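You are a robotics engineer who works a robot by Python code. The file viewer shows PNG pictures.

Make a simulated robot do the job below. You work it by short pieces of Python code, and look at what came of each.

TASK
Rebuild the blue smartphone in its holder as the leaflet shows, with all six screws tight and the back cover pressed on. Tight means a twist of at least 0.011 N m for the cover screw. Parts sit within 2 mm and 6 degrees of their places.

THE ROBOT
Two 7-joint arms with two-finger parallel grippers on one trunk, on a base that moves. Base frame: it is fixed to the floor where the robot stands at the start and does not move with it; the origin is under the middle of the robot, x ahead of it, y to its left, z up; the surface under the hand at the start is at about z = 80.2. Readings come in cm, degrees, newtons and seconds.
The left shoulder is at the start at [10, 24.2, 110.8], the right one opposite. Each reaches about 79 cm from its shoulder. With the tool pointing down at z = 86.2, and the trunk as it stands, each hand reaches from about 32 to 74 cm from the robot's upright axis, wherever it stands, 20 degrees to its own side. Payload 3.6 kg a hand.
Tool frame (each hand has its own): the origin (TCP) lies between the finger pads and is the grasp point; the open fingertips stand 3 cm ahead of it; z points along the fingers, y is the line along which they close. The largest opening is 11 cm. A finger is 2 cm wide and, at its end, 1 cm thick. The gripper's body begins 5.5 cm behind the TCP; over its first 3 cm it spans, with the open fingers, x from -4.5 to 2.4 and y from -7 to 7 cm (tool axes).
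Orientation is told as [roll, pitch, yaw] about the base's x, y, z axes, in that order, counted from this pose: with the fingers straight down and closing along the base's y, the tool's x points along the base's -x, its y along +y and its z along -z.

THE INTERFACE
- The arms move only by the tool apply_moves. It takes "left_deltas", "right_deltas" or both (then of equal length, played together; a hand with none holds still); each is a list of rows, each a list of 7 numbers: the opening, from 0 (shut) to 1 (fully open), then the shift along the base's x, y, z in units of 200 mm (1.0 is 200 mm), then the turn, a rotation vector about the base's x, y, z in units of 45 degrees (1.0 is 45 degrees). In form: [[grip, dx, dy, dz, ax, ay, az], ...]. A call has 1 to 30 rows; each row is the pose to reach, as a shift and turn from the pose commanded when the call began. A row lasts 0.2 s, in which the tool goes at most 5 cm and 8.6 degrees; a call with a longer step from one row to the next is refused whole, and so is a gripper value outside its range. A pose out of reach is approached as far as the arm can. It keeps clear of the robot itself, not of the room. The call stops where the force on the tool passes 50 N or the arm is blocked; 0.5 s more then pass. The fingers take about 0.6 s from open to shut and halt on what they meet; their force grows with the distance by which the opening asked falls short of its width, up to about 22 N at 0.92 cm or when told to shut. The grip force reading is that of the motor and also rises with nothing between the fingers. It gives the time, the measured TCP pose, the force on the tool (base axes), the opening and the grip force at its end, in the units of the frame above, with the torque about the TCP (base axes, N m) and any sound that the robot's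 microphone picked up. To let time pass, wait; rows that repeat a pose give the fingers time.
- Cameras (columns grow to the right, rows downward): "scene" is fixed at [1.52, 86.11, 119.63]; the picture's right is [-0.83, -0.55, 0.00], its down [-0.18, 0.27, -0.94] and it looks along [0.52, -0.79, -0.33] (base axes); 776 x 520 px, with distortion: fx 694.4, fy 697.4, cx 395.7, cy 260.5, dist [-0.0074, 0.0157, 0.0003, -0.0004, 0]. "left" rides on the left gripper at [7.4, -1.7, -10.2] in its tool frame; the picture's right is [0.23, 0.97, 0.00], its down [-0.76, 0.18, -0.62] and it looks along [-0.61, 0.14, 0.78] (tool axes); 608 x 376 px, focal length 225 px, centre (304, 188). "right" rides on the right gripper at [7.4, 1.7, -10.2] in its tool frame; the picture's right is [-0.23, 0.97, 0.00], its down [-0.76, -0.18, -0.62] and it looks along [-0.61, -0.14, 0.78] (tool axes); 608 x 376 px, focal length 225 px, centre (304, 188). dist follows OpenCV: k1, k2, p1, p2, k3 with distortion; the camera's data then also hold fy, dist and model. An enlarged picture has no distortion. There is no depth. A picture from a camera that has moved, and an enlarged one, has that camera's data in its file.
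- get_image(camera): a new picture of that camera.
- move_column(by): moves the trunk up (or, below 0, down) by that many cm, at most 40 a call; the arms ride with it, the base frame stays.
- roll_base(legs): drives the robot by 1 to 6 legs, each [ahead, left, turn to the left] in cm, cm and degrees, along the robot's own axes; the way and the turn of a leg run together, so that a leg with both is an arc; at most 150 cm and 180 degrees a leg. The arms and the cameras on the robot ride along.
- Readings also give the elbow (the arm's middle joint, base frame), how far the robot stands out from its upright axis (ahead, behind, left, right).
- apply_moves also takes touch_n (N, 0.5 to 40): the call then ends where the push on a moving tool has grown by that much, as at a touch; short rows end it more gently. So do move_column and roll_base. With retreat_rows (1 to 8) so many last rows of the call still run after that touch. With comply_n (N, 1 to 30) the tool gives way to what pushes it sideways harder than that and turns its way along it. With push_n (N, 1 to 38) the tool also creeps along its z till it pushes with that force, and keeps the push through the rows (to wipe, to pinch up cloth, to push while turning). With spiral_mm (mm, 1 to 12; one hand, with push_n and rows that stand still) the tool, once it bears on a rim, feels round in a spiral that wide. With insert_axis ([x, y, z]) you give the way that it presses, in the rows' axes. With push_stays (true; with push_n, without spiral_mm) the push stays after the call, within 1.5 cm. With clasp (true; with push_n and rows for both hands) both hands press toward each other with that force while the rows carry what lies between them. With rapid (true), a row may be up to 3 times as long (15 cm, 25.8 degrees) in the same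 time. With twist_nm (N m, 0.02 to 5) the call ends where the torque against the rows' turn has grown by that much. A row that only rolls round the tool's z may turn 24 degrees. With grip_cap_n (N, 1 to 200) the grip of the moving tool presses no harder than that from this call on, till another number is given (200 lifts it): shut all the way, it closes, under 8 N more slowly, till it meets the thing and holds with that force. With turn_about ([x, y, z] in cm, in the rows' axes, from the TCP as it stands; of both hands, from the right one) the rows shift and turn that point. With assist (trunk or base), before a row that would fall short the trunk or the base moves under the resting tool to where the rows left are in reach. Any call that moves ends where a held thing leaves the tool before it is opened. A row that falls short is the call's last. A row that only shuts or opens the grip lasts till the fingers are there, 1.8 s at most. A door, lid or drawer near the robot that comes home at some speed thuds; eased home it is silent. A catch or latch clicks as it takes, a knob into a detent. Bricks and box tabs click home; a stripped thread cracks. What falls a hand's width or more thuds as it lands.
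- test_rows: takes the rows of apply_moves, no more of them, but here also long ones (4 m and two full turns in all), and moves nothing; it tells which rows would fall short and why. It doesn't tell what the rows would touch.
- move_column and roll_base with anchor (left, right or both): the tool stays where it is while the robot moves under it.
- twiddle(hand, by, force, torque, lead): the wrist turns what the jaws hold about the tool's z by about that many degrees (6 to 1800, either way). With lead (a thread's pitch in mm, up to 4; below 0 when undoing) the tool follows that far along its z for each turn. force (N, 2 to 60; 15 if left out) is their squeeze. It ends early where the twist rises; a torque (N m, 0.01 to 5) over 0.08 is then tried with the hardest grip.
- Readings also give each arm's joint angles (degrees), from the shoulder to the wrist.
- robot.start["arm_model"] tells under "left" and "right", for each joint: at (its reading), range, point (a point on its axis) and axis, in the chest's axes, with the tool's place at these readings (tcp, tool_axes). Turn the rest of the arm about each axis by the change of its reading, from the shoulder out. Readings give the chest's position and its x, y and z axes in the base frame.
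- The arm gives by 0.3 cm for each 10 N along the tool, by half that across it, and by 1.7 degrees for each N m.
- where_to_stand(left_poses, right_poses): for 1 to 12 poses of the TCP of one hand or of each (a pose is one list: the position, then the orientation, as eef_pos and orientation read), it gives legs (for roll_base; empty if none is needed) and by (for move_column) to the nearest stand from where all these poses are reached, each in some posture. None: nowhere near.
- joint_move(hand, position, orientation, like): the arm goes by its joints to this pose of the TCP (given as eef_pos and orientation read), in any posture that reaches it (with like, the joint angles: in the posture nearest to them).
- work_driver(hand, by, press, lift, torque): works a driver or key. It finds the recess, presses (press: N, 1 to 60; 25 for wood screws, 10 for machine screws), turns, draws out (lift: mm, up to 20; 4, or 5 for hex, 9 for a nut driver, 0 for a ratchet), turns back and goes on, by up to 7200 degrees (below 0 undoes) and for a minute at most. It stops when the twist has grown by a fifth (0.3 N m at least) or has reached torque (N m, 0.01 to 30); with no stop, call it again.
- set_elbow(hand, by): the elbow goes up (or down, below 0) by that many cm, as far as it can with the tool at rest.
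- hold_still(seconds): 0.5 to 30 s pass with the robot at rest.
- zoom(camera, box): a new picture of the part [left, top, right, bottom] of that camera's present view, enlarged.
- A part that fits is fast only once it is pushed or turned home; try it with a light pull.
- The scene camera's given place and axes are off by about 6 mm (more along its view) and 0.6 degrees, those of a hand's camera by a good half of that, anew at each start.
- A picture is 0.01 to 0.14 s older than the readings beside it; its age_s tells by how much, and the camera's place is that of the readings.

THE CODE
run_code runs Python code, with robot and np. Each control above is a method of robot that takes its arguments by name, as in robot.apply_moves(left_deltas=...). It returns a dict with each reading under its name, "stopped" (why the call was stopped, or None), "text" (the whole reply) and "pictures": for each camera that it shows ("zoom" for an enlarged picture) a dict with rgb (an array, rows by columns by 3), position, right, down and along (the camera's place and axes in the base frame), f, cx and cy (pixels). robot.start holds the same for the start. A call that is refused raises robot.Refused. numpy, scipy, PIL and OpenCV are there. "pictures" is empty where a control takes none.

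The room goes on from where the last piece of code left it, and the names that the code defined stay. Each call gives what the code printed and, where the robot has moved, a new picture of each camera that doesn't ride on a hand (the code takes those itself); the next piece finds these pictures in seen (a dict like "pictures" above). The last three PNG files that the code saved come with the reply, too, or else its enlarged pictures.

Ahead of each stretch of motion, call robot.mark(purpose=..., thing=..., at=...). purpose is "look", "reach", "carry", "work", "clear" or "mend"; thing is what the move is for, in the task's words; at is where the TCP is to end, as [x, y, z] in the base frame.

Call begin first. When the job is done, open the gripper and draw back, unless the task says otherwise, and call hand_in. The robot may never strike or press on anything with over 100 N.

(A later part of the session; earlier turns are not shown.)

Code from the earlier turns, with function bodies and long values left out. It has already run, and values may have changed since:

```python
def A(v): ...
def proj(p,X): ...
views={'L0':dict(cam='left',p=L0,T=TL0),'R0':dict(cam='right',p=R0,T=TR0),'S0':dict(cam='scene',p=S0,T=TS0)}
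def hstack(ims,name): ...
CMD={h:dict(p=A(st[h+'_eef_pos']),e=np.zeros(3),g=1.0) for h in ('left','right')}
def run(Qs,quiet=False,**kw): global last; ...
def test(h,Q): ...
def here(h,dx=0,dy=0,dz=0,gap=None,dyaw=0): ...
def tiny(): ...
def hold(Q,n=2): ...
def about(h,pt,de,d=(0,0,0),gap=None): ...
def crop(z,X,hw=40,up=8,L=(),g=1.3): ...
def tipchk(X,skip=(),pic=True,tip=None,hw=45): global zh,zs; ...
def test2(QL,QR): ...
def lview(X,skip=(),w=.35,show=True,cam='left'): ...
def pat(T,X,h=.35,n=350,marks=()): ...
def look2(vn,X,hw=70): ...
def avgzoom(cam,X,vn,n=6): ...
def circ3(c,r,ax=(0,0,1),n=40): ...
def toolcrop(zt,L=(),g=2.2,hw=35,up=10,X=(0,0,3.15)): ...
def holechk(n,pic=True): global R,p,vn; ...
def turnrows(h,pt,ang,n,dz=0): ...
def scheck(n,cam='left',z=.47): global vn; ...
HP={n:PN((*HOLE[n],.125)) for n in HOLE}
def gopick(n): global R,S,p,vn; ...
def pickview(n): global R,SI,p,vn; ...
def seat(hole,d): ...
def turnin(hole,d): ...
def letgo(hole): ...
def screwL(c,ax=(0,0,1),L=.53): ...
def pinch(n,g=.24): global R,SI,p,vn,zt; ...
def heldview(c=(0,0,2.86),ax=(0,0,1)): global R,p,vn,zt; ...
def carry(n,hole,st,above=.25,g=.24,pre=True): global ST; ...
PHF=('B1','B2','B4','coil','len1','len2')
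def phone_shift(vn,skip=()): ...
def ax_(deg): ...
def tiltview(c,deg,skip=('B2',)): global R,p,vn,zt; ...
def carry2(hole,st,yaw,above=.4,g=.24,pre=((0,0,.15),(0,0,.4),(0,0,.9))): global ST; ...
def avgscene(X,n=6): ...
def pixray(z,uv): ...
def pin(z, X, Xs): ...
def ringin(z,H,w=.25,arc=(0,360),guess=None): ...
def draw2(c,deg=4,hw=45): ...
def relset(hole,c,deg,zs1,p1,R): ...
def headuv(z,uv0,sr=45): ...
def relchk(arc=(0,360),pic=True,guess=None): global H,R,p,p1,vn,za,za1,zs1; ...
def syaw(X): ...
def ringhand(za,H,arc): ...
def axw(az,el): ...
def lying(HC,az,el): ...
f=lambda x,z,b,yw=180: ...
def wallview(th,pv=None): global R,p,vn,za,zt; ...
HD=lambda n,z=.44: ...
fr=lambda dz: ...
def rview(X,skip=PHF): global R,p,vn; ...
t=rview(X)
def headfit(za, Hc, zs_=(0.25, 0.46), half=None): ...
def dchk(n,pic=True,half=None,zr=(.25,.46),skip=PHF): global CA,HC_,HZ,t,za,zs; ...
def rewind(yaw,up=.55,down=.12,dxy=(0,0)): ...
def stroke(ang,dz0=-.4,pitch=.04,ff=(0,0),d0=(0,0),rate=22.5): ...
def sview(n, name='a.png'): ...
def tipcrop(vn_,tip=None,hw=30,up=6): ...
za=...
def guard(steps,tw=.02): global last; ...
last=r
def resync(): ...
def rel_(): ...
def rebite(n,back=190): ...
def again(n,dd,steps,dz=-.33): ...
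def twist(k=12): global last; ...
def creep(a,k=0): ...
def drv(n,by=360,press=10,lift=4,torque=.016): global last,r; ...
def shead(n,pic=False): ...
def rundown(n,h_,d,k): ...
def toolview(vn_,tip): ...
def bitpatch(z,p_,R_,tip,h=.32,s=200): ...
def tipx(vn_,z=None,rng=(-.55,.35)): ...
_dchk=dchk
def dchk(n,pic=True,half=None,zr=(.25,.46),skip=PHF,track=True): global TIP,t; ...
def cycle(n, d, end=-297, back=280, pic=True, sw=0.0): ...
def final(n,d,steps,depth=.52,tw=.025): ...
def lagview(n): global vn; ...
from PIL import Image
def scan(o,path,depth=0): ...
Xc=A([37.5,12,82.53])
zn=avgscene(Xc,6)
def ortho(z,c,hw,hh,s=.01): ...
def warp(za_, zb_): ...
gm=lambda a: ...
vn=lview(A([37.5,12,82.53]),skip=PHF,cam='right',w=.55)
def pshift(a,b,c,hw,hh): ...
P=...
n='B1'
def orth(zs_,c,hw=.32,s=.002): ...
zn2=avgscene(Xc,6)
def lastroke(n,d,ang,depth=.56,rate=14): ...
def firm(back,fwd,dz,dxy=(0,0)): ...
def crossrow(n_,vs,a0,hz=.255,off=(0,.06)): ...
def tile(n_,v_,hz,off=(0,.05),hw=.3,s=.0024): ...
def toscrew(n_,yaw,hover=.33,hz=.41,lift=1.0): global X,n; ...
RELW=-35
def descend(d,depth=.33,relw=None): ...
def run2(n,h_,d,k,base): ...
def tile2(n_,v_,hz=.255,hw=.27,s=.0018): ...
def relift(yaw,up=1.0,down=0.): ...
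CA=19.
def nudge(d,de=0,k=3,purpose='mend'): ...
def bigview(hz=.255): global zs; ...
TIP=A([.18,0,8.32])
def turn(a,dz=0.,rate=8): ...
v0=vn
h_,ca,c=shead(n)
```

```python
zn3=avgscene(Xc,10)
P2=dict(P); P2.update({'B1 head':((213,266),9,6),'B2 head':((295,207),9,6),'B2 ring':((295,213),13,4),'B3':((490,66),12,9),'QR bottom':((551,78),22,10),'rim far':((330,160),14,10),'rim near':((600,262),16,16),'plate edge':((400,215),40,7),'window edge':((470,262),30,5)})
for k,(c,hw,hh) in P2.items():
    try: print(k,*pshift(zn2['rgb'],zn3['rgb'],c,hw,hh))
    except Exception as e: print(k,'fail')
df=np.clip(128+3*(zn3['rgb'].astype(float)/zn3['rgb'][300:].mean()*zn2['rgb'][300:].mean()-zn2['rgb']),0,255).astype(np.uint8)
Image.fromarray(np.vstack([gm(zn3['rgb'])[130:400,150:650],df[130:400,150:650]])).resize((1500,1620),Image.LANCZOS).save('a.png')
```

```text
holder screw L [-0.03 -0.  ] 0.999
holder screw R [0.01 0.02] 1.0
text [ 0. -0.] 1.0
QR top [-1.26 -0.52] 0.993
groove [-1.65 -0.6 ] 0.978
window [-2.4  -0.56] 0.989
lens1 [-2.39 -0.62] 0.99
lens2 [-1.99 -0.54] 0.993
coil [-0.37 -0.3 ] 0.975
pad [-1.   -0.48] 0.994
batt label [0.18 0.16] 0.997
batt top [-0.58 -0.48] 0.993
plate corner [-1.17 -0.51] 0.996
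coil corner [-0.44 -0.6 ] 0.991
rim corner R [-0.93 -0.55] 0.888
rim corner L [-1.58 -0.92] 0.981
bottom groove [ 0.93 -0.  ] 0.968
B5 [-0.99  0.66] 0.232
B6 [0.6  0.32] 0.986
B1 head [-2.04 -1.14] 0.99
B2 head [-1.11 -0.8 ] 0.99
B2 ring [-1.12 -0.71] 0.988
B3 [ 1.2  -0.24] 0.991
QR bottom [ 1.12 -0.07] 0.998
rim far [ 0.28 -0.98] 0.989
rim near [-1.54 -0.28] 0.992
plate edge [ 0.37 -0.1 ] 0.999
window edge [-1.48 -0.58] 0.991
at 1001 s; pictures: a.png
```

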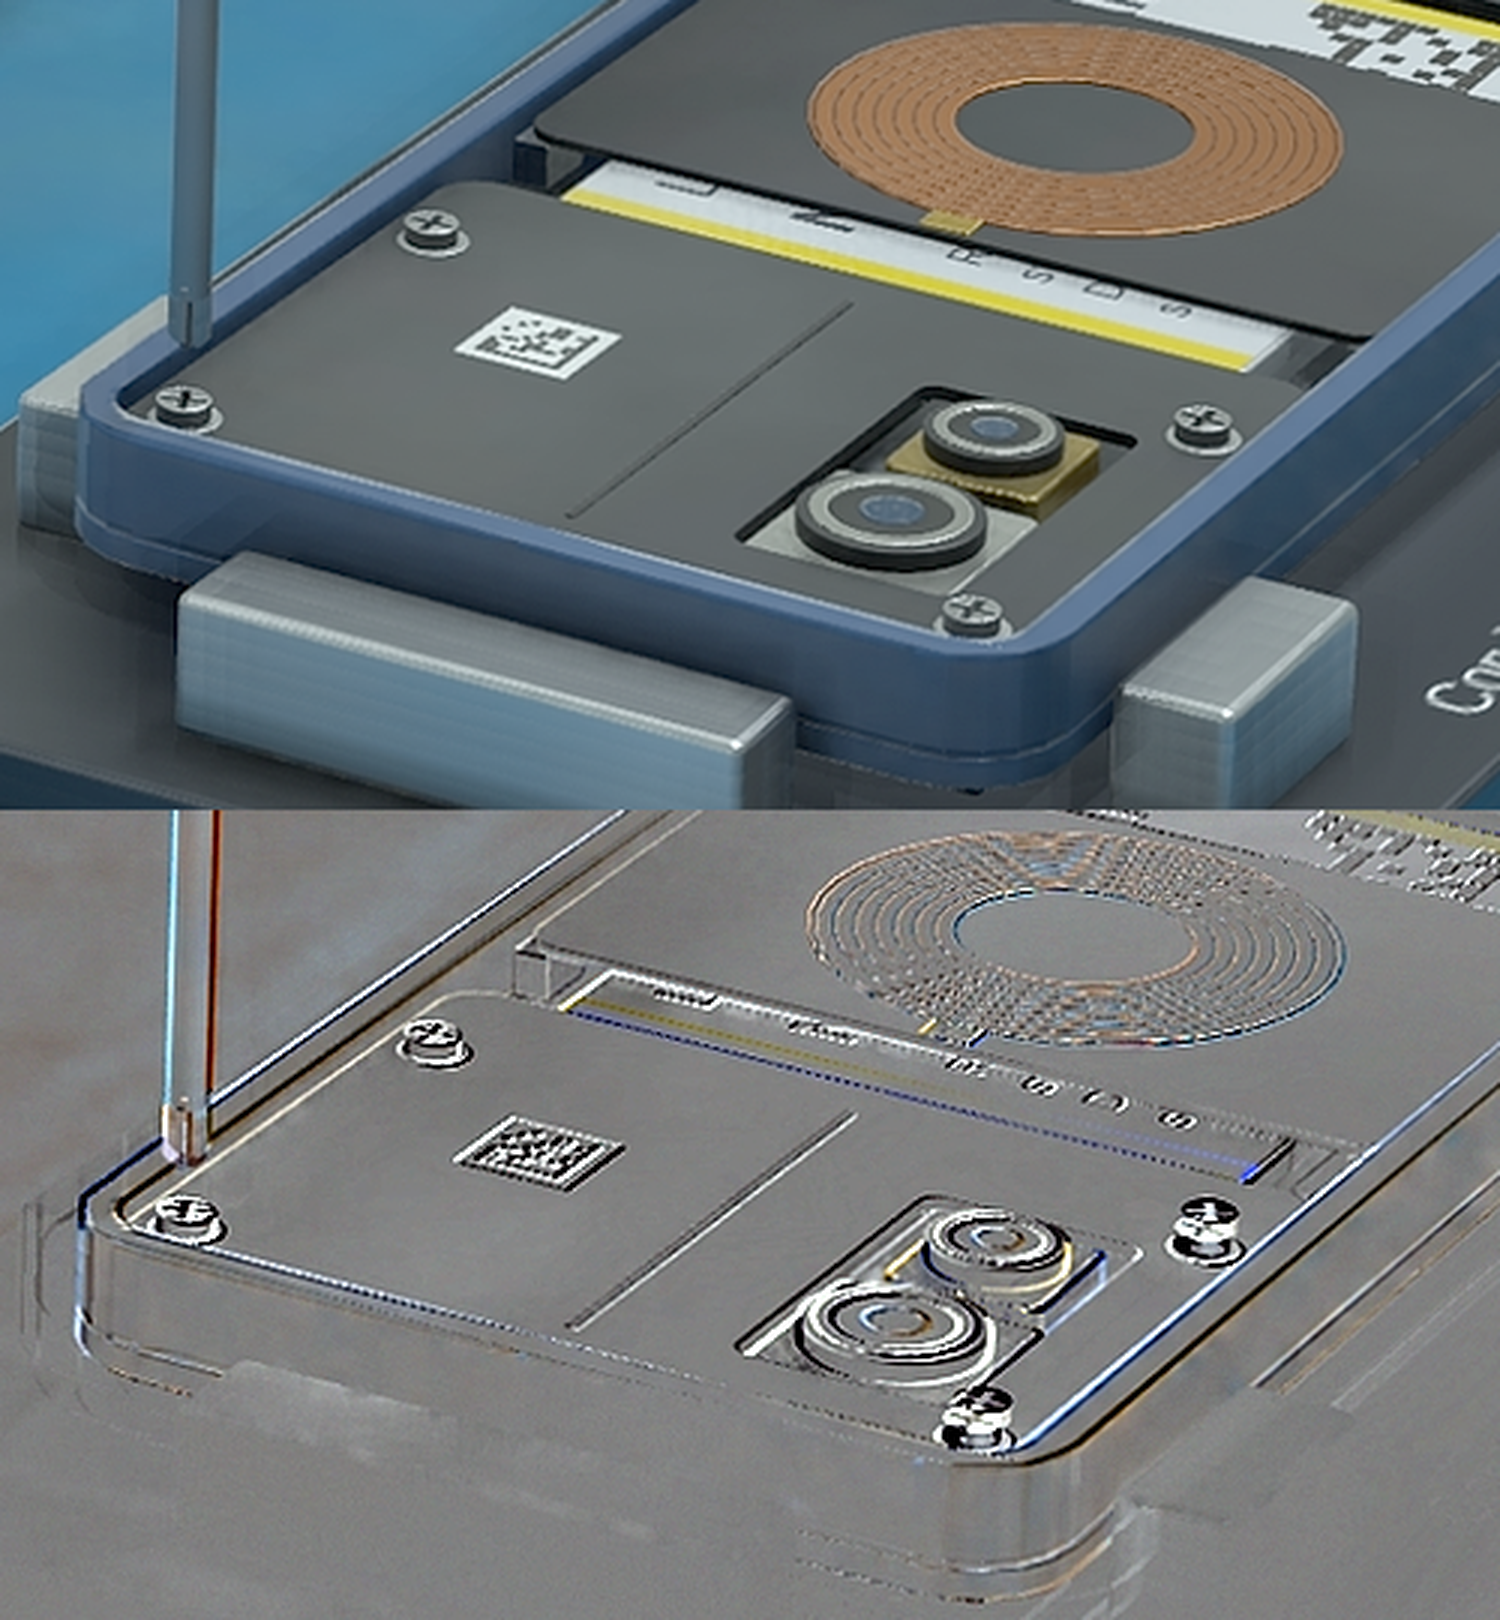

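```python
def resid(za_,zb_,PP,ref):
    J={};S={}
    for k,(c,hw,hh) in PP.items():
        try: s,cc=pshift(za_['rgb'],zb_['rgb'],c,hw,hh)
        except Exception: continue
        D=(c[0]-za_['cx'])/za_['f']*A(za_['right'])+(c[1]-za_['cy'])/za_['f']*A(za_['down'])+A(za_['along']); Xw=za_['position']+D*(82.55-za_['position'][2])/D[2]
        r_=Xw-A([37.47,8.6,82.55]); f=lambda v:(proj(za_,Xw+A(v)*.01)-proj(za_,Xw))/.01
        J[k]=np.c_[f([1,0,0]),f([0,1,0]),f(np.cross([0,0,1],r_))*np.pi/180]; S[k]=s
    x=np.linalg.lstsq(np.vstack([J[k] for k in ref]),np.concatenate([S[k] for k in ref]),rcond=None)[0]; print('phone dx,dy,dyaw',np.round(x,3))
    for k in J: print('  ',k,'*' if k in ref else ' ',np.round(S[k]-J[k]@x,2))
PP={k:P2[k] for k in ['lens1','lens2','coil','pad','batt label','batt top','coil corner','QR bottom','B3','B6','rim corner L','B2 head','B1 head','QR top','groove','plate corner','window','B2 ring']}
resid(zn2,zn3,PP,['lens1','lens2','coil','pad','batt label','batt top','coil corner','QR bottom','B3','B6'])
print('first snap'); resid(zn,zn2,PP,['lens1','lens2','coil','pad','batt label','batt top','coil corner','QR bottom','B3','B6'])
tiny()
```

```text
phone dx,dy,dyaw [ 0.028 -0.01  -0.337]
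   lens1 * [-0.02 -0.03]
   lens2 * [-0.07 -0.07]
   coil * [ 0.03 -0.02]
   pad * [-0.12 -0.07]
   batt label * [0.08 0.08]
   batt top * [0.27 0.07]
   coil corner * [-0.05  0.08]
   QR bottom * [0.02 0.01]
   B3 * [-0.04 -0.04]
   B6 * [-0.1   0.02]
   rim corner L   [0.46 0.28]
   B2 head   [-0.12  0.03]
   B1 head   [-0.16 -0.01]
   QR top   [0.28 0.28]
   groove   [0.24 0.09]
   plate corner   [-0.41  0.29]
   window   [0.04 0.11]
   B2 ring   [-0.04  0.13]
first snap
phone dx,dy,dyaw [ 0.     0.    -0.013]
   lens1 * [ 0.   -0.01]
   lens2 * [-0.01  0.02]
   coil * [-0.   -0.01]
   pad * [ 0.01 -0.03]
   batt label * [0. 0.]
   batt top * [ 0.02 -0.  ]
   coil corner * [-0.02  0.  ]
   QR bottom * [0. 0.]
   B3 * [-0.03  0.01]
   B6 * [0.03 0.02]
   rim corner L   [-0.1  -0.09]
   B2 head   [-0.04  0.01]
   B1 head   [ 0.08 -0.  ]
   QR top   [-0.41 -0.03]
   groove   [-0.27 -0.02]
   plate corner   [-0.03 -0.04]
   window   [-0.06 -0.02]
   B2 ring   [-0.11 -0.04]
at 1001 s; pictures: n.png
```

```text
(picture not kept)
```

```python
TIP=A([.28,0,8.20])
nudge([.035,.005,-.41-.43],de=0,k=5,purpose='mend'); lagview(n)
```

```text
F [0.58, 0.7, 6.23] snap [-0.1, -0.6, 76.2] [-0.01 -0.07  0.08]
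R111 nothing found
tool az mod 90 76.2
at 1003 s; pictures: scene, a.png
```

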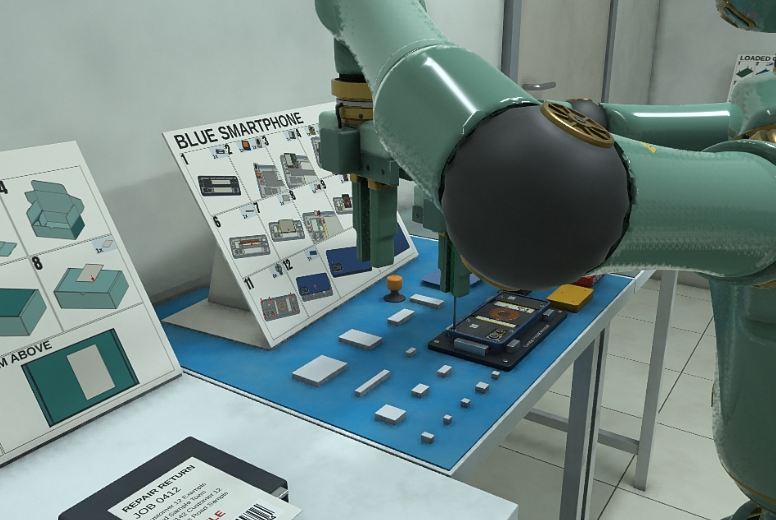

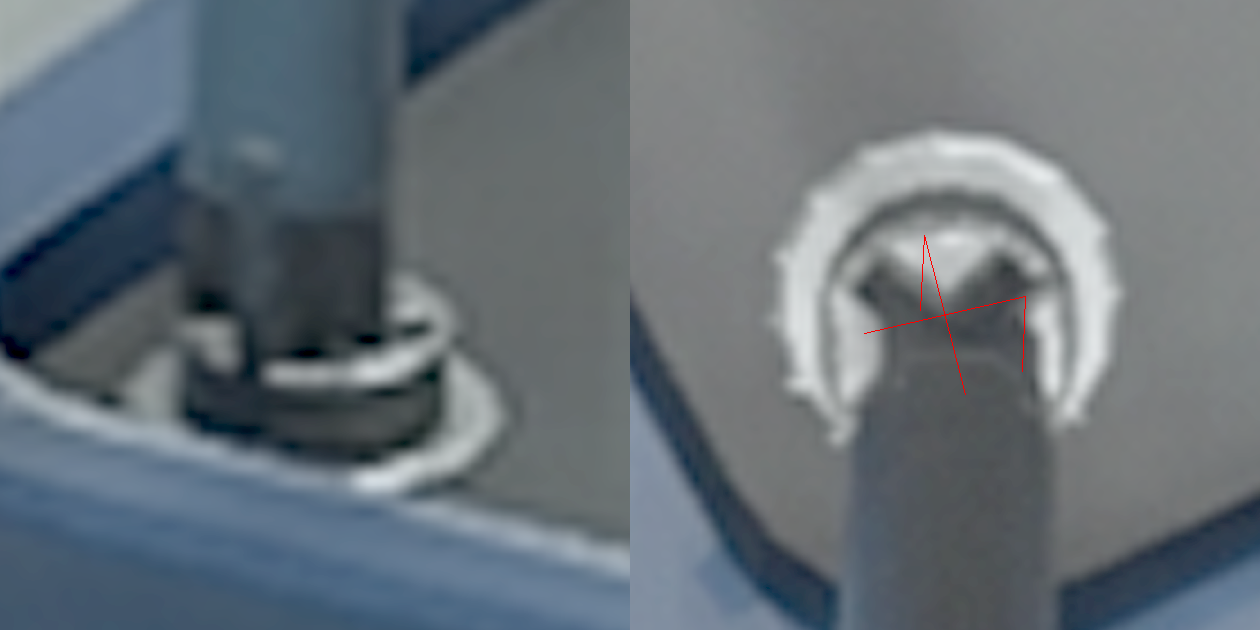

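```python
Q=A([here('right',0,0,z) for z in (.12,.25,.4,.55,.75)]); robot.mark(purpose='clear',thing='screw',at=Q[-1,:3].tolist())
r=run({'right':Q},quiet=True); print('lift',r.get('heard'),r['right_force'])
assert r.get('heard') is None
zn4=avgscene(Xc,8); resid(zn2,zn4,PP,['lens1','lens2','coil','pad','batt label','batt top','coil corner','QR bottom','B3','B6'])
TIP=A([.22,0,8.20])
toscrew('B6',-5,hover=.4,lift=.45)
h_,ca,c=shead(n); print('head',h_)
d=dchk(n,half=100,zr=(.41,.415),track=False); bigview(.41)
```

```text
lift None [-0.1, 0.1, 0.3]
phone dx,dy,dyaw [ 0.026 -0.012 -0.328]
   lens1 * [-0.06 -0.05]
   lens2 * [-0.06 -0.04]
   coil * [ 0.02 -0.02]
   pad * [-0.14 -0.07]
   batt label * [0.06 0.09]
   batt top * [0.34 0.08]
   coil corner * [-0.05  0.06]
   QR bottom * [0.   0.01]
   B3 * [-0.04 -0.03]
   B6 * [-0.08 -0.  ]
   rim corner L   [0.27 0.18]
   B2 head   [-0.08  0.03]
   B1 head   [-0.12  0.02]
   QR top   [-0.26  0.11]
   groove   [-0.17  0.  ]
   plate corner   [-0.58  0.25]
   window   [-0.    0.04]
   B2 ring   [-0.15  0.12]
22 16.401138389142545
[[ 4.0800e+01  1.4740e+01  9.1400e+01  0.0000e+00 -1.0000e-01 -2.8362e+02
   0.0000e+00]
 [ 4.0800e+01  1.4740e+01  9.1560e+01  0.0000e+00 -1.0000e-01 -2.8362e+02
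   0.0000e+00]
 [ 4.0800e+01  1.4740e+01  9.1720e+01  0.0000e+00 -1.0000e-01 -2.7542e+02
   0.0000e+00]
 [ 4.0470e+01  1.4020e+01  9.2180e+01  0.0000e+00 -1.0000e-01 -2.5902e+02
   0.0000e+00]
 [ 4.0110e+01  1.3190e+01  9.2280e+01  0.0000e+00 -1.0000e-01 -2.4262e+02
   0.0000e+00]
 [ 3.9730e+01  1.2310e+01  9.2290e+01  0.0000e+00 -1.0000e-01 -2.2622e+02
   0.0000e+00]]
t 1008.6 stop=None | right p[34.71, 0.59, 91.35] o[-0.1, 0.2, -5.0] F[-0.5, -0.3, -0.9] gap 1.18 gf 22.4 right joints allow a turn about the tool's z of: [310.0, -70.0]
heard None
head 0.4158984415269409
R112 {'HS2': 0.41, 'HS3': 0.08, 'HS4': 0.29, 'H1': 0.1, 'H4': 0.17, 'H2': 0.07, 'H3': 0.14, 'H6': 0.16} tcp [34.644  0.576 91.292] [-0.29  0.16 -5.16] minus cmd [-0.025 -0.107 -0.194]
ring off [0.003 0.006] 0.0022 head top 0.41 cross 30.0 q 7.2 | tool-cross -35.2 TO GO [-0.055  0.101 -0.277] tip-cmd [-0.066 -0.143 -0.193]
at 1009 s; pictures: scene, a.png, b.png
```

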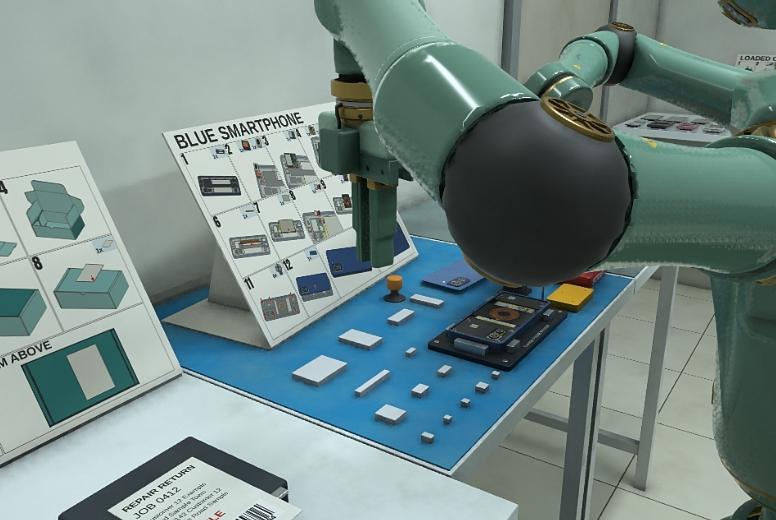

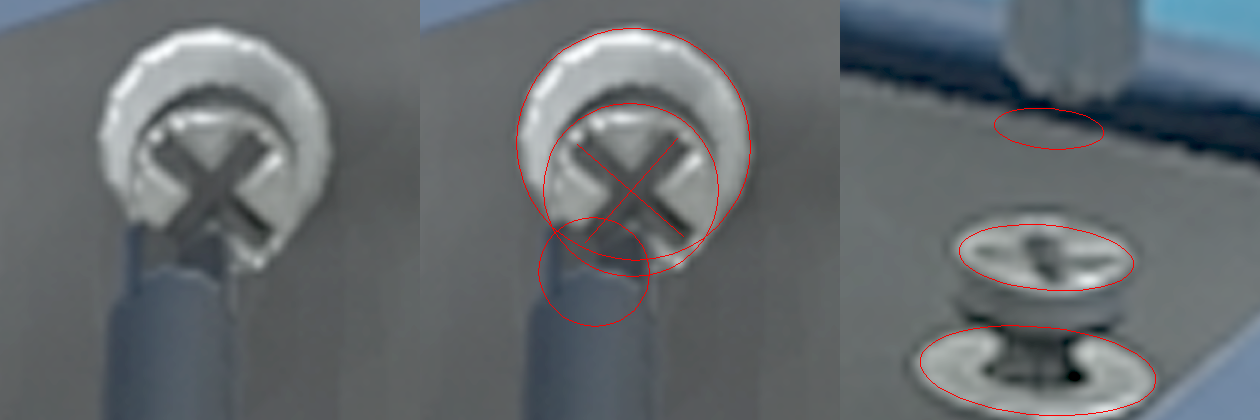

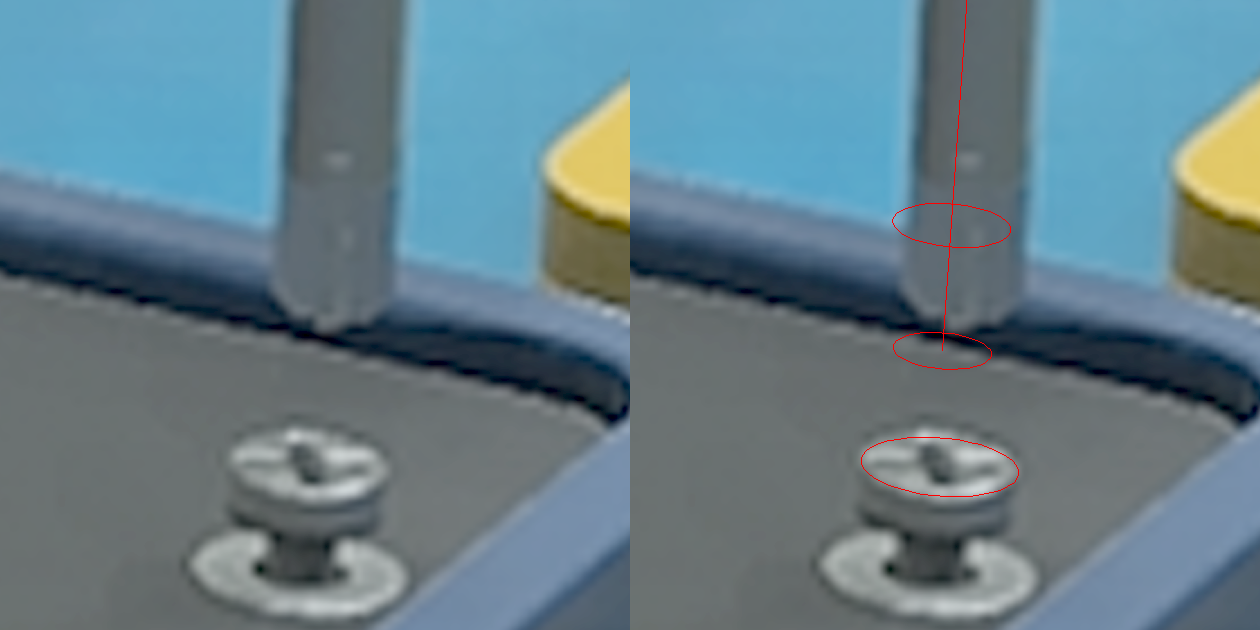

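```python
TIP=A([.28,0,8.19]); d=A([.005,.096,-.31]); h_=.415
def dchk(n,pic=True,half=None,zr=(.25,.46),skip=PHF,track=False):
    global t
    d=_dchk(n,pic=False,half=half,zr=zr,skip=skip); top=t+d
    if half==100: x_,q=tipx(vn,za); print('   swing fit',round(x_,3),'q',round(q,2),'in use',TIP[0])
    if pic:
        zs=avgscene(HP[n],3); u=lambda a:A([np.cos(np.radians(a)),np.sin(np.radians(a)),0])
        L=[circ3(HC_,.27),circ3(top,.2),circ3(t,.125),[top-.16*u(CA),top+.16*u(CA)],[top-.16*u(CA+90),top+.16*u(CA+90)]]; m=top+[0,0,.12]
        hstack([crop(za,m,hw=35,up=6,g=1.6),crop(za,m,hw=35,up=6,g=1.6,L=L),crop(zs,m,hw=21,up=10,g=1.8,L=L[:3])],'a.png')
    return d
h_,d=cycle(n,d,sw=-.08)
```

```text
end: reading-cmd [-0.1  -0.1  -0.08] [-0.2, -0.3, 62.9] [37.82, -26.57, 100.95]
stroke -292 F [-0.7, 2.3, 1.4] heard None None | head 0.398 t 1016.2 reading-cmd [-0.03 -0.02  0.07]
R113 {'HS1': 0.01, 'HS4': 0.09, 'H1': 0.02, 'H4': 0.04, 'H2': 0.03, 'H3': 0.06, 'H6': 0.01} tcp [34.536  0.681 91.517] [  0.2   -0.08 -17.42] minus cmd [-0.126 -0.022  0.024]
ring off [ 0.043 -0.003] 0.0022 head top 0.398 cross 60.0 q 8.0 | tool-cross 12.6 TO GO [ 0.094 -0.14  -0.522] tip-cmd [-0.12   0.007  0.024]
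   swing fit 0.18 q -0.02 in use 0.28
at 1016 s; pictures: scene, a.png
```

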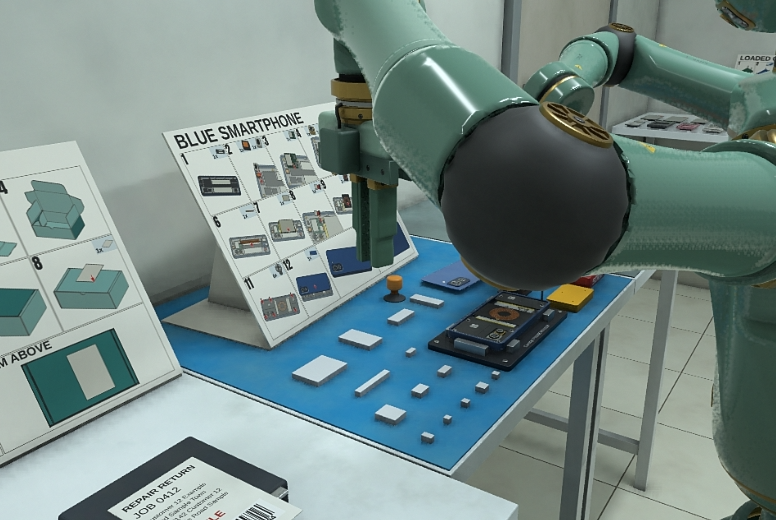

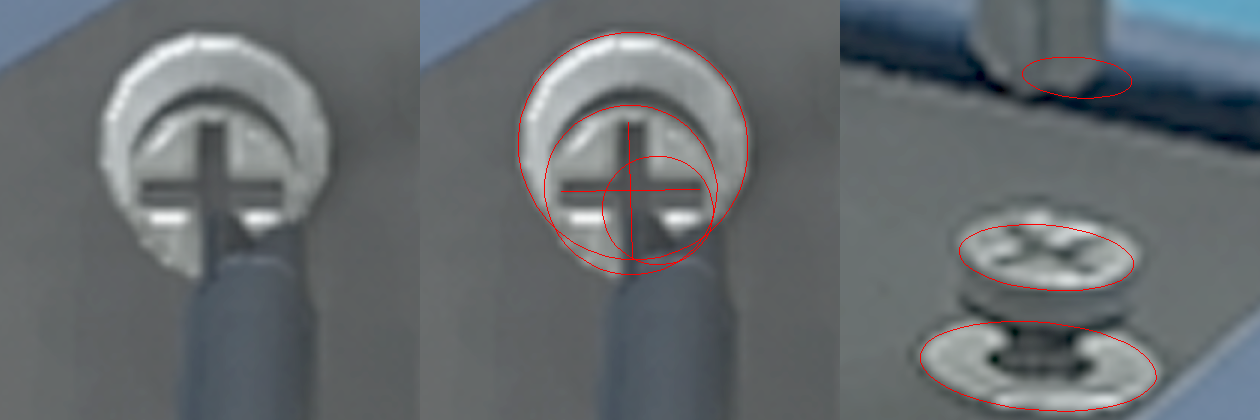

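```python
DEPTH=.42
def descend(d,depth=None,relw=None):
    depth=DEPTH if depth is None else depth
    de=((RELW if relw is None else relw)-rel_()+45)%90-45; k=.8 if np.linalg.norm(d[:2])<.1 else .92; dd=A([d[0]*k,d[1]*k,d[2]-depth])
    FG=((.5,.05),(.9,.15),(1,.35),(1,.7),(1,1)) if abs(de)>25 else ((.9,.1),(1,.35),(1,.7),(1,1)) if k>.9 or abs(de)>15 else ((.8,.3),(1,.65),(1,1))
    return A([about('right',TIP,(0,0,de*f),dd*A([f,f,g])) for f,g in FG])
TIP=A([.17,0,8.23]); d=A([-.011,-.107,-.48])
h_,d=cycle(n,d,sw=0.)
```

```text
end: reading-cmd [-0.15 -0.11  0.21] [-0.3, -0.3, 62.8] [37.61, -26.45, 100.89]
stroke -322 F [0.3, -0.2, 7.2] heard None None | head 0.361 t 1024.4 reading-cmd [-0.01  0.03  0.  ]
R114 {'HS1': 0.18, 'HS3': 0.18, 'HS4': 0.03, 'H1': 0.01, 'H4': 0.06, 'H2': 0.04, 'H3': 0.08, 'H6': 0.03} tcp [34.463  0.612 91.23 ] [  0.09  -0.05 -17.31] minus cmd [-0.189  0.007 -0.008]
ring off [ 0.036 -0.004] 0.0017 head top 0.361 cross 12.0 q 6.2 | tool-cross -29.3 TO GO [ 0.064 -0.026 -0.233] tip-cmd [-0.192  0.022 -0.008]
   swing fit 0.12 q 0.04 in use 0.17
at 1024 s; pictures: scene, a.png
```

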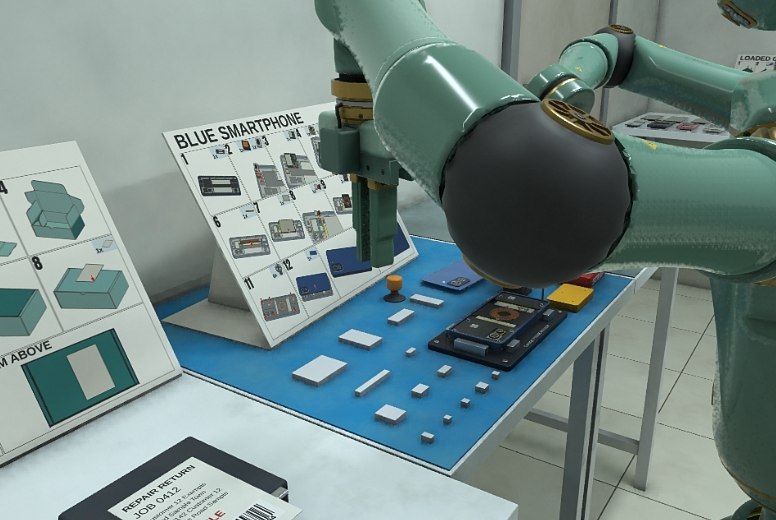

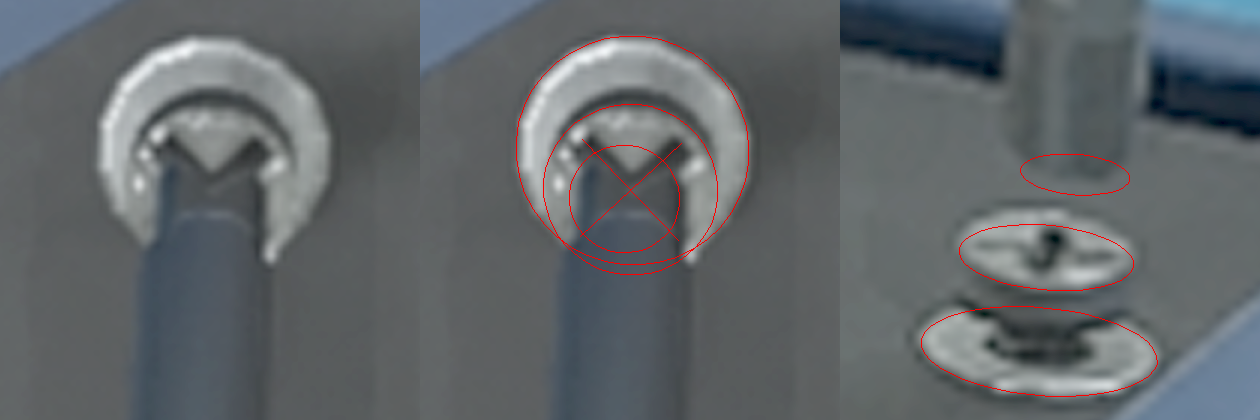

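```python
DEPTH=.37
h_,d=run2(n,h_,d,2,0.11)
```

```text
end: reading-cmd [-0.2   0.05  0.08] [-0.2, -0.2, 63.2] [37.9, -26.65, 100.64]
stroke -274 F [0.2, -0.2, 3.6] heard None None | head 0.329 t 1032.0 reading-cmd [-0.08 -0.1   0.02]
R115 {'HS1': 0.03, 'HS4': 0.07, 'H1': 0.01, 'H4': 0.05, 'H2': 0.01, 'H3': 0.04, 'H6': 0.03} tcp [34.522  0.5   91.283] [  0.1   -0.17 -17.35] minus cmd [-0.181 -0.085 -0.001]
ring off [ 0.045 -0.007] 0.0015 head top 0.329 cross 15.0 q 7.8 | tool-cross -32.4 TO GO [-0.003  0.087 -0.318] tip-cmd [-0.167 -0.073 -0.001]
   swing fit 0.155 q 0.04 in use 0.17
end: reading-cmd [-0.13  0.01  0.11] [-0.1, -0.3, 62.8] [37.61, -26.46, 100.51]
stroke -277 F [0.5, -0.8, 3.8] heard None None | head 0.298 t 1039.5 reading-cmd [-0.02  0.02 -0.09]
R116 {'HS1': 0.06, 'HS4': 0.07, 'H1': 0.03, 'H4': 0.05, 'H2': 0.01, 'H3': 0.03, 'H6': 0.02} tcp [34.635  0.565 91.218] [  0.1    0.05 -17.21] minus cmd [-0.065 -0.089 -0.027]
ring off [ 0.044 -0.011] 0.0028 head top 0.298 cross 13.5 q 8.2 | tool-cross -30.7 TO GO [-0.088  0.008 -0.284] tip-cmd [-0.081 -0.068 -0.027]
   swing fit 0.095 q 0.03 in use 0.17
at 1040 s; pictures: scene, a.png
```

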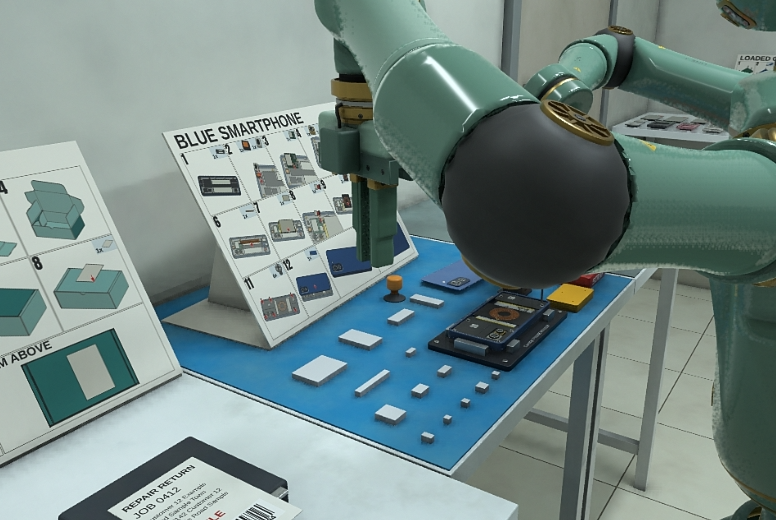

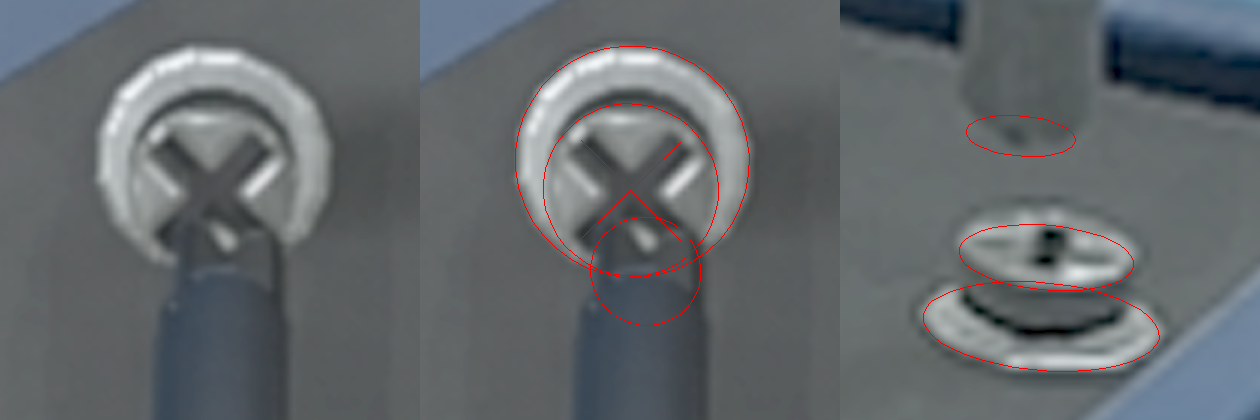

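```python
TIP=A([.2,0,8.23]); d=d+A([.028,-.009,0])
h_,d=cycle(n,d,sw=-.02)
```

```text
end: reading-cmd [-0.01  0.07  0.1 ] [-0.1, 0.0, 62.9] [37.73, -26.01, 100.45]
stroke -276 F [0.7, 0.0, 4.4] heard None None | head 0.274 t 1047.2 reading-cmd [-0.12 -0.08  0.01]
R117 {'HS4': 0.08, 'H1': 0.07, 'H4': 0.06, 'H2': 0.04, 'H3': 0.08, 'H6': 0.14} tcp [34.457  0.562 91.195] [ -0.12  -0.04 -17.4 ] minus cmd [-0.195 -0.091 -0.046]
ring off [ 0.005 -0.006] 0.0019 head top 0.274 cross 22.5 q 7.9 | tool-cross -39.9 TO GO [ 0.077  0.041 -0.285] tip-cmd [-0.209 -0.104 -0.046]
   swing fit 0.095 q -0.03 in use 0.2
at 1047 s; pictures: scene, a.png
```

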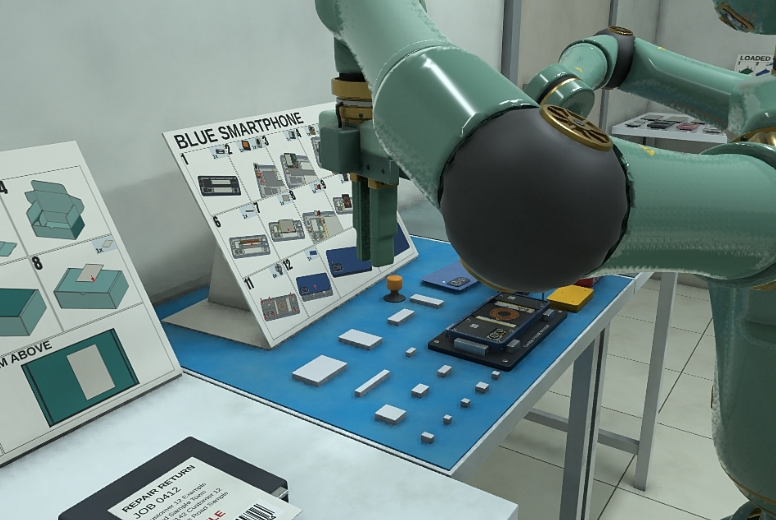

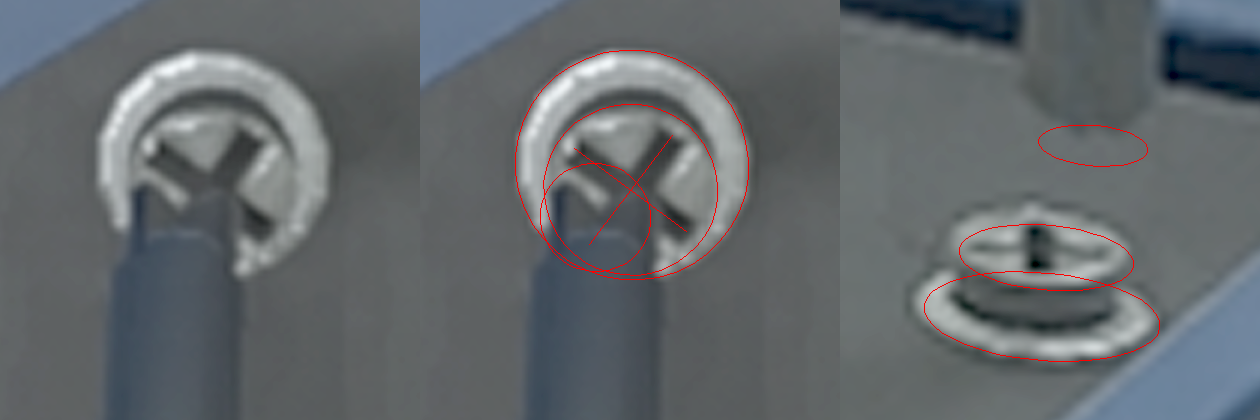

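```python
TIP=A([.21,0,8.22]); d=A([.085,.04,-.295]); v0=vn
lastroke(n,d,-272,depth=.68); print(last['right_finger_gap'],vn,'wing',round((last['right_orientation'][2]-RELW)%90,1))
Image.open('a.png').save('b.png'); crossrow('B6',[v0,vn],0,off=(.02,0))
```

```text
turned -272 F [0.17, -0.49, 10.97] [0.2, -0.7, 10.4] heard None None [-0.1, -0.2, 75.9] [ 0.07 -0.04  0.39]
tool az mod 90 75.9
1.18 R118 wing 20.9
at 1053 s; pictures: scene, b.png, a.png
```

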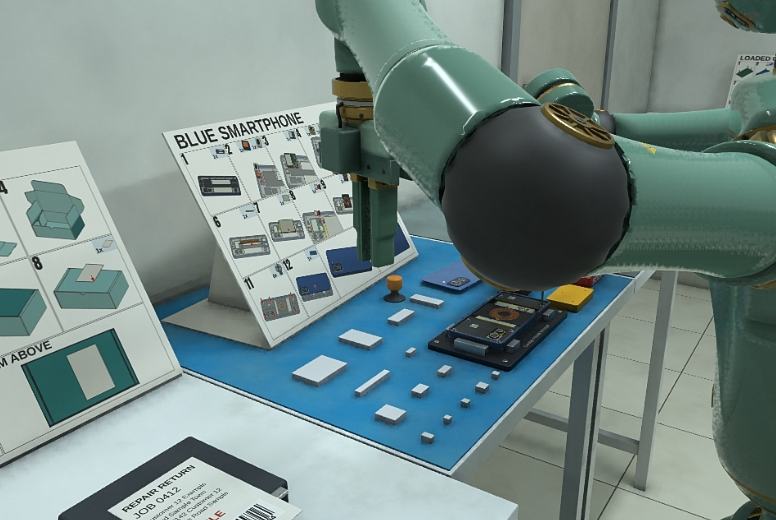

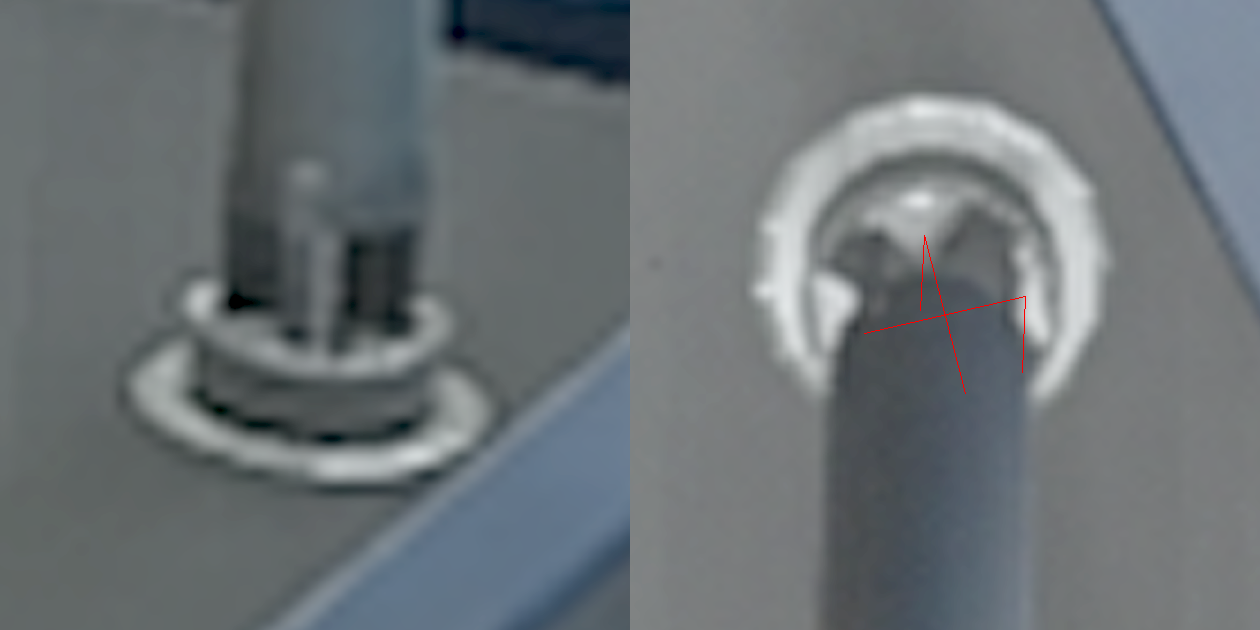

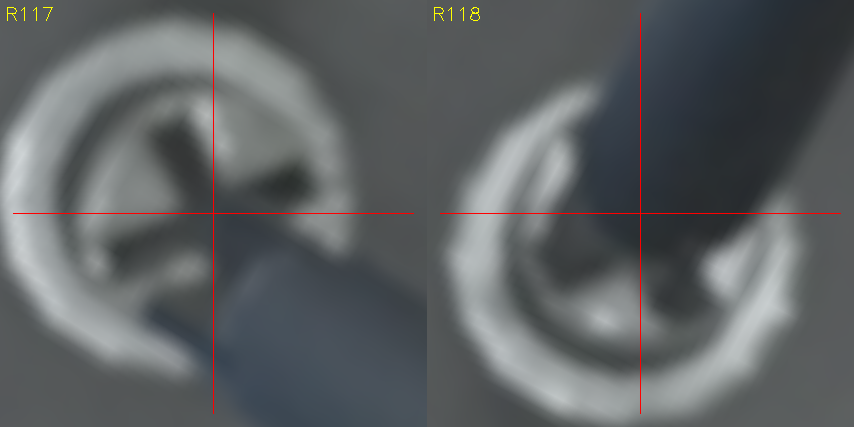

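```python
v0=vn; turn(-31,dz=-.03); crossrow('B6',[v0,vn],30,off=(.02,0)); print(shead('B6'))
```

```text
F [0.96, -1.78, 10.67] heard None None [0.2, -0.5, 44.9] [-0.01 -0.1   0.3 ] wing 79.9
tool az mod 90 44.9
[0.2589224166396026, np.float64(66.0), array([34.33919616,  0.70143077, 82.531     ])]
at 1054 s; pictures: scene, b.png, a.png
```

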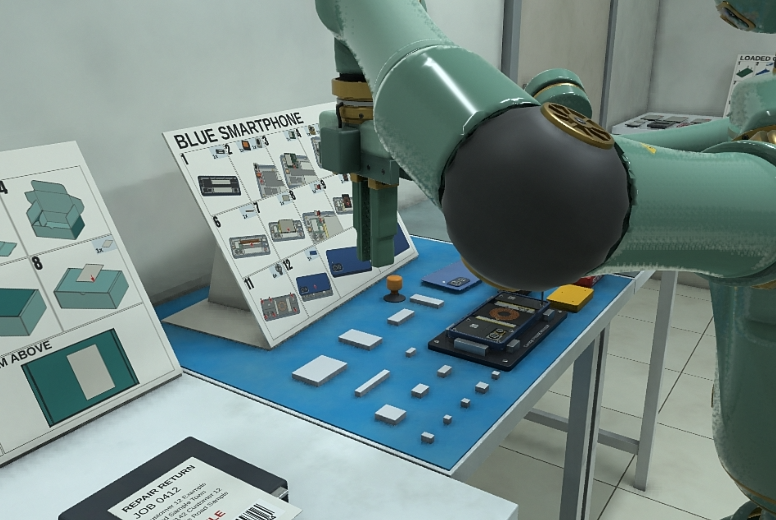

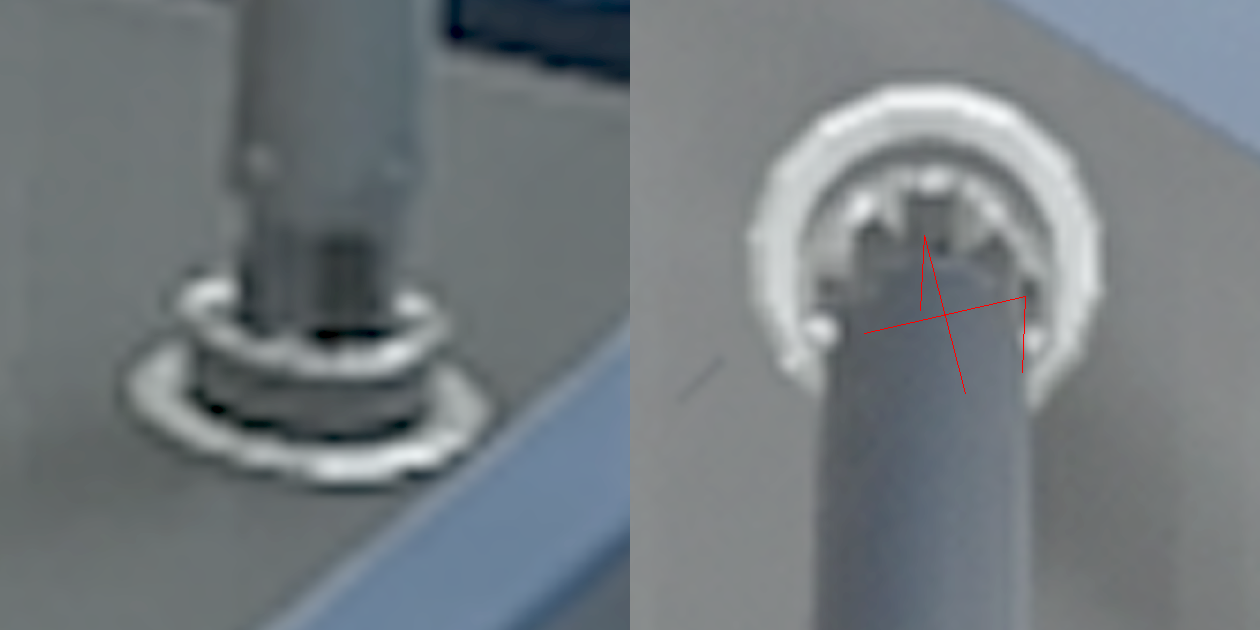

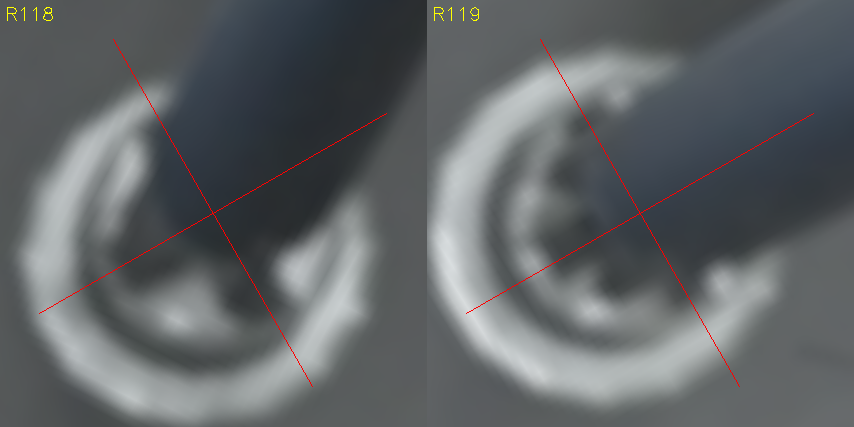

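```python
Q=A([about('right',TIP,(0,0,a),(0,0,z)) for a,z in ((8,.05),(16,.1),(24,.17),(32,.25),(39,.35),(41,.5),(41,.65),(41,.85),(41,1.1),(41,1.4))]); robot.mark(purpose='clear',thing='screw',at=Q[-1,:3].tolist())
r=run({'right':Q},quiet=True); print('lift',r.get('heard'),r['right_force'],r['right_orientation'],r['right_finger_gap'])
for n_ in ['B1','B2','B3','B4','B5','B6']:
    h_,ca,c=shead(n_); print(n_,round(h_,3),ca,np.round(c-HP[n_],3))
d=dchk('B6',half=100,zr=(.255,.26)); bigview()
im=robot.get_image(camera='right')['pictures']['right']; Image.fromarray(im['rgb']).resize((1216,752),Image.LANCZOS).save('c.png')
```

```text
lift None [-0.4, -0.8, 0.4] [-0.1, -0.3, 85.5] 1.18
B1 0.265 22.5 [ 0.05 -0.04  0.  ]
B2 0.258 9.0 [ 0.03 -0.01  0.  ]
B3 0.259 4.5 [0.01 0.   0.  ]
B4 0.254 7.5 [ 0.06 -0.05  0.  ]
B5 0.263 3.0 [0.03 0.   0.  ]
B6 0.258 27.0 [0.02 0.   0.  ]
R120 {'HS1': 0.12, 'HS2': 0.22, 'HS3': 0.05, 'HS4': 0.16, 'H1': 0.12} tcp [34.441  0.899 91.613] [ 7.000e-02 -5.100e-01  8.545e+01] minus cmd [-0.107 -0.038  0.008]
ring off [0.018 0.005] 0.0026 head top 0.255 cross 33.0 q 10.6 | tool-cross -37.5 TO GO [-0.063 -0.107 -0.731] tip-cmd [-0.114  0.021  0.006]
   swing fit -0.545 q -0.06 in use 0.21
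at 1056 s; pictures: scene, a.png, b.png, c.png
```

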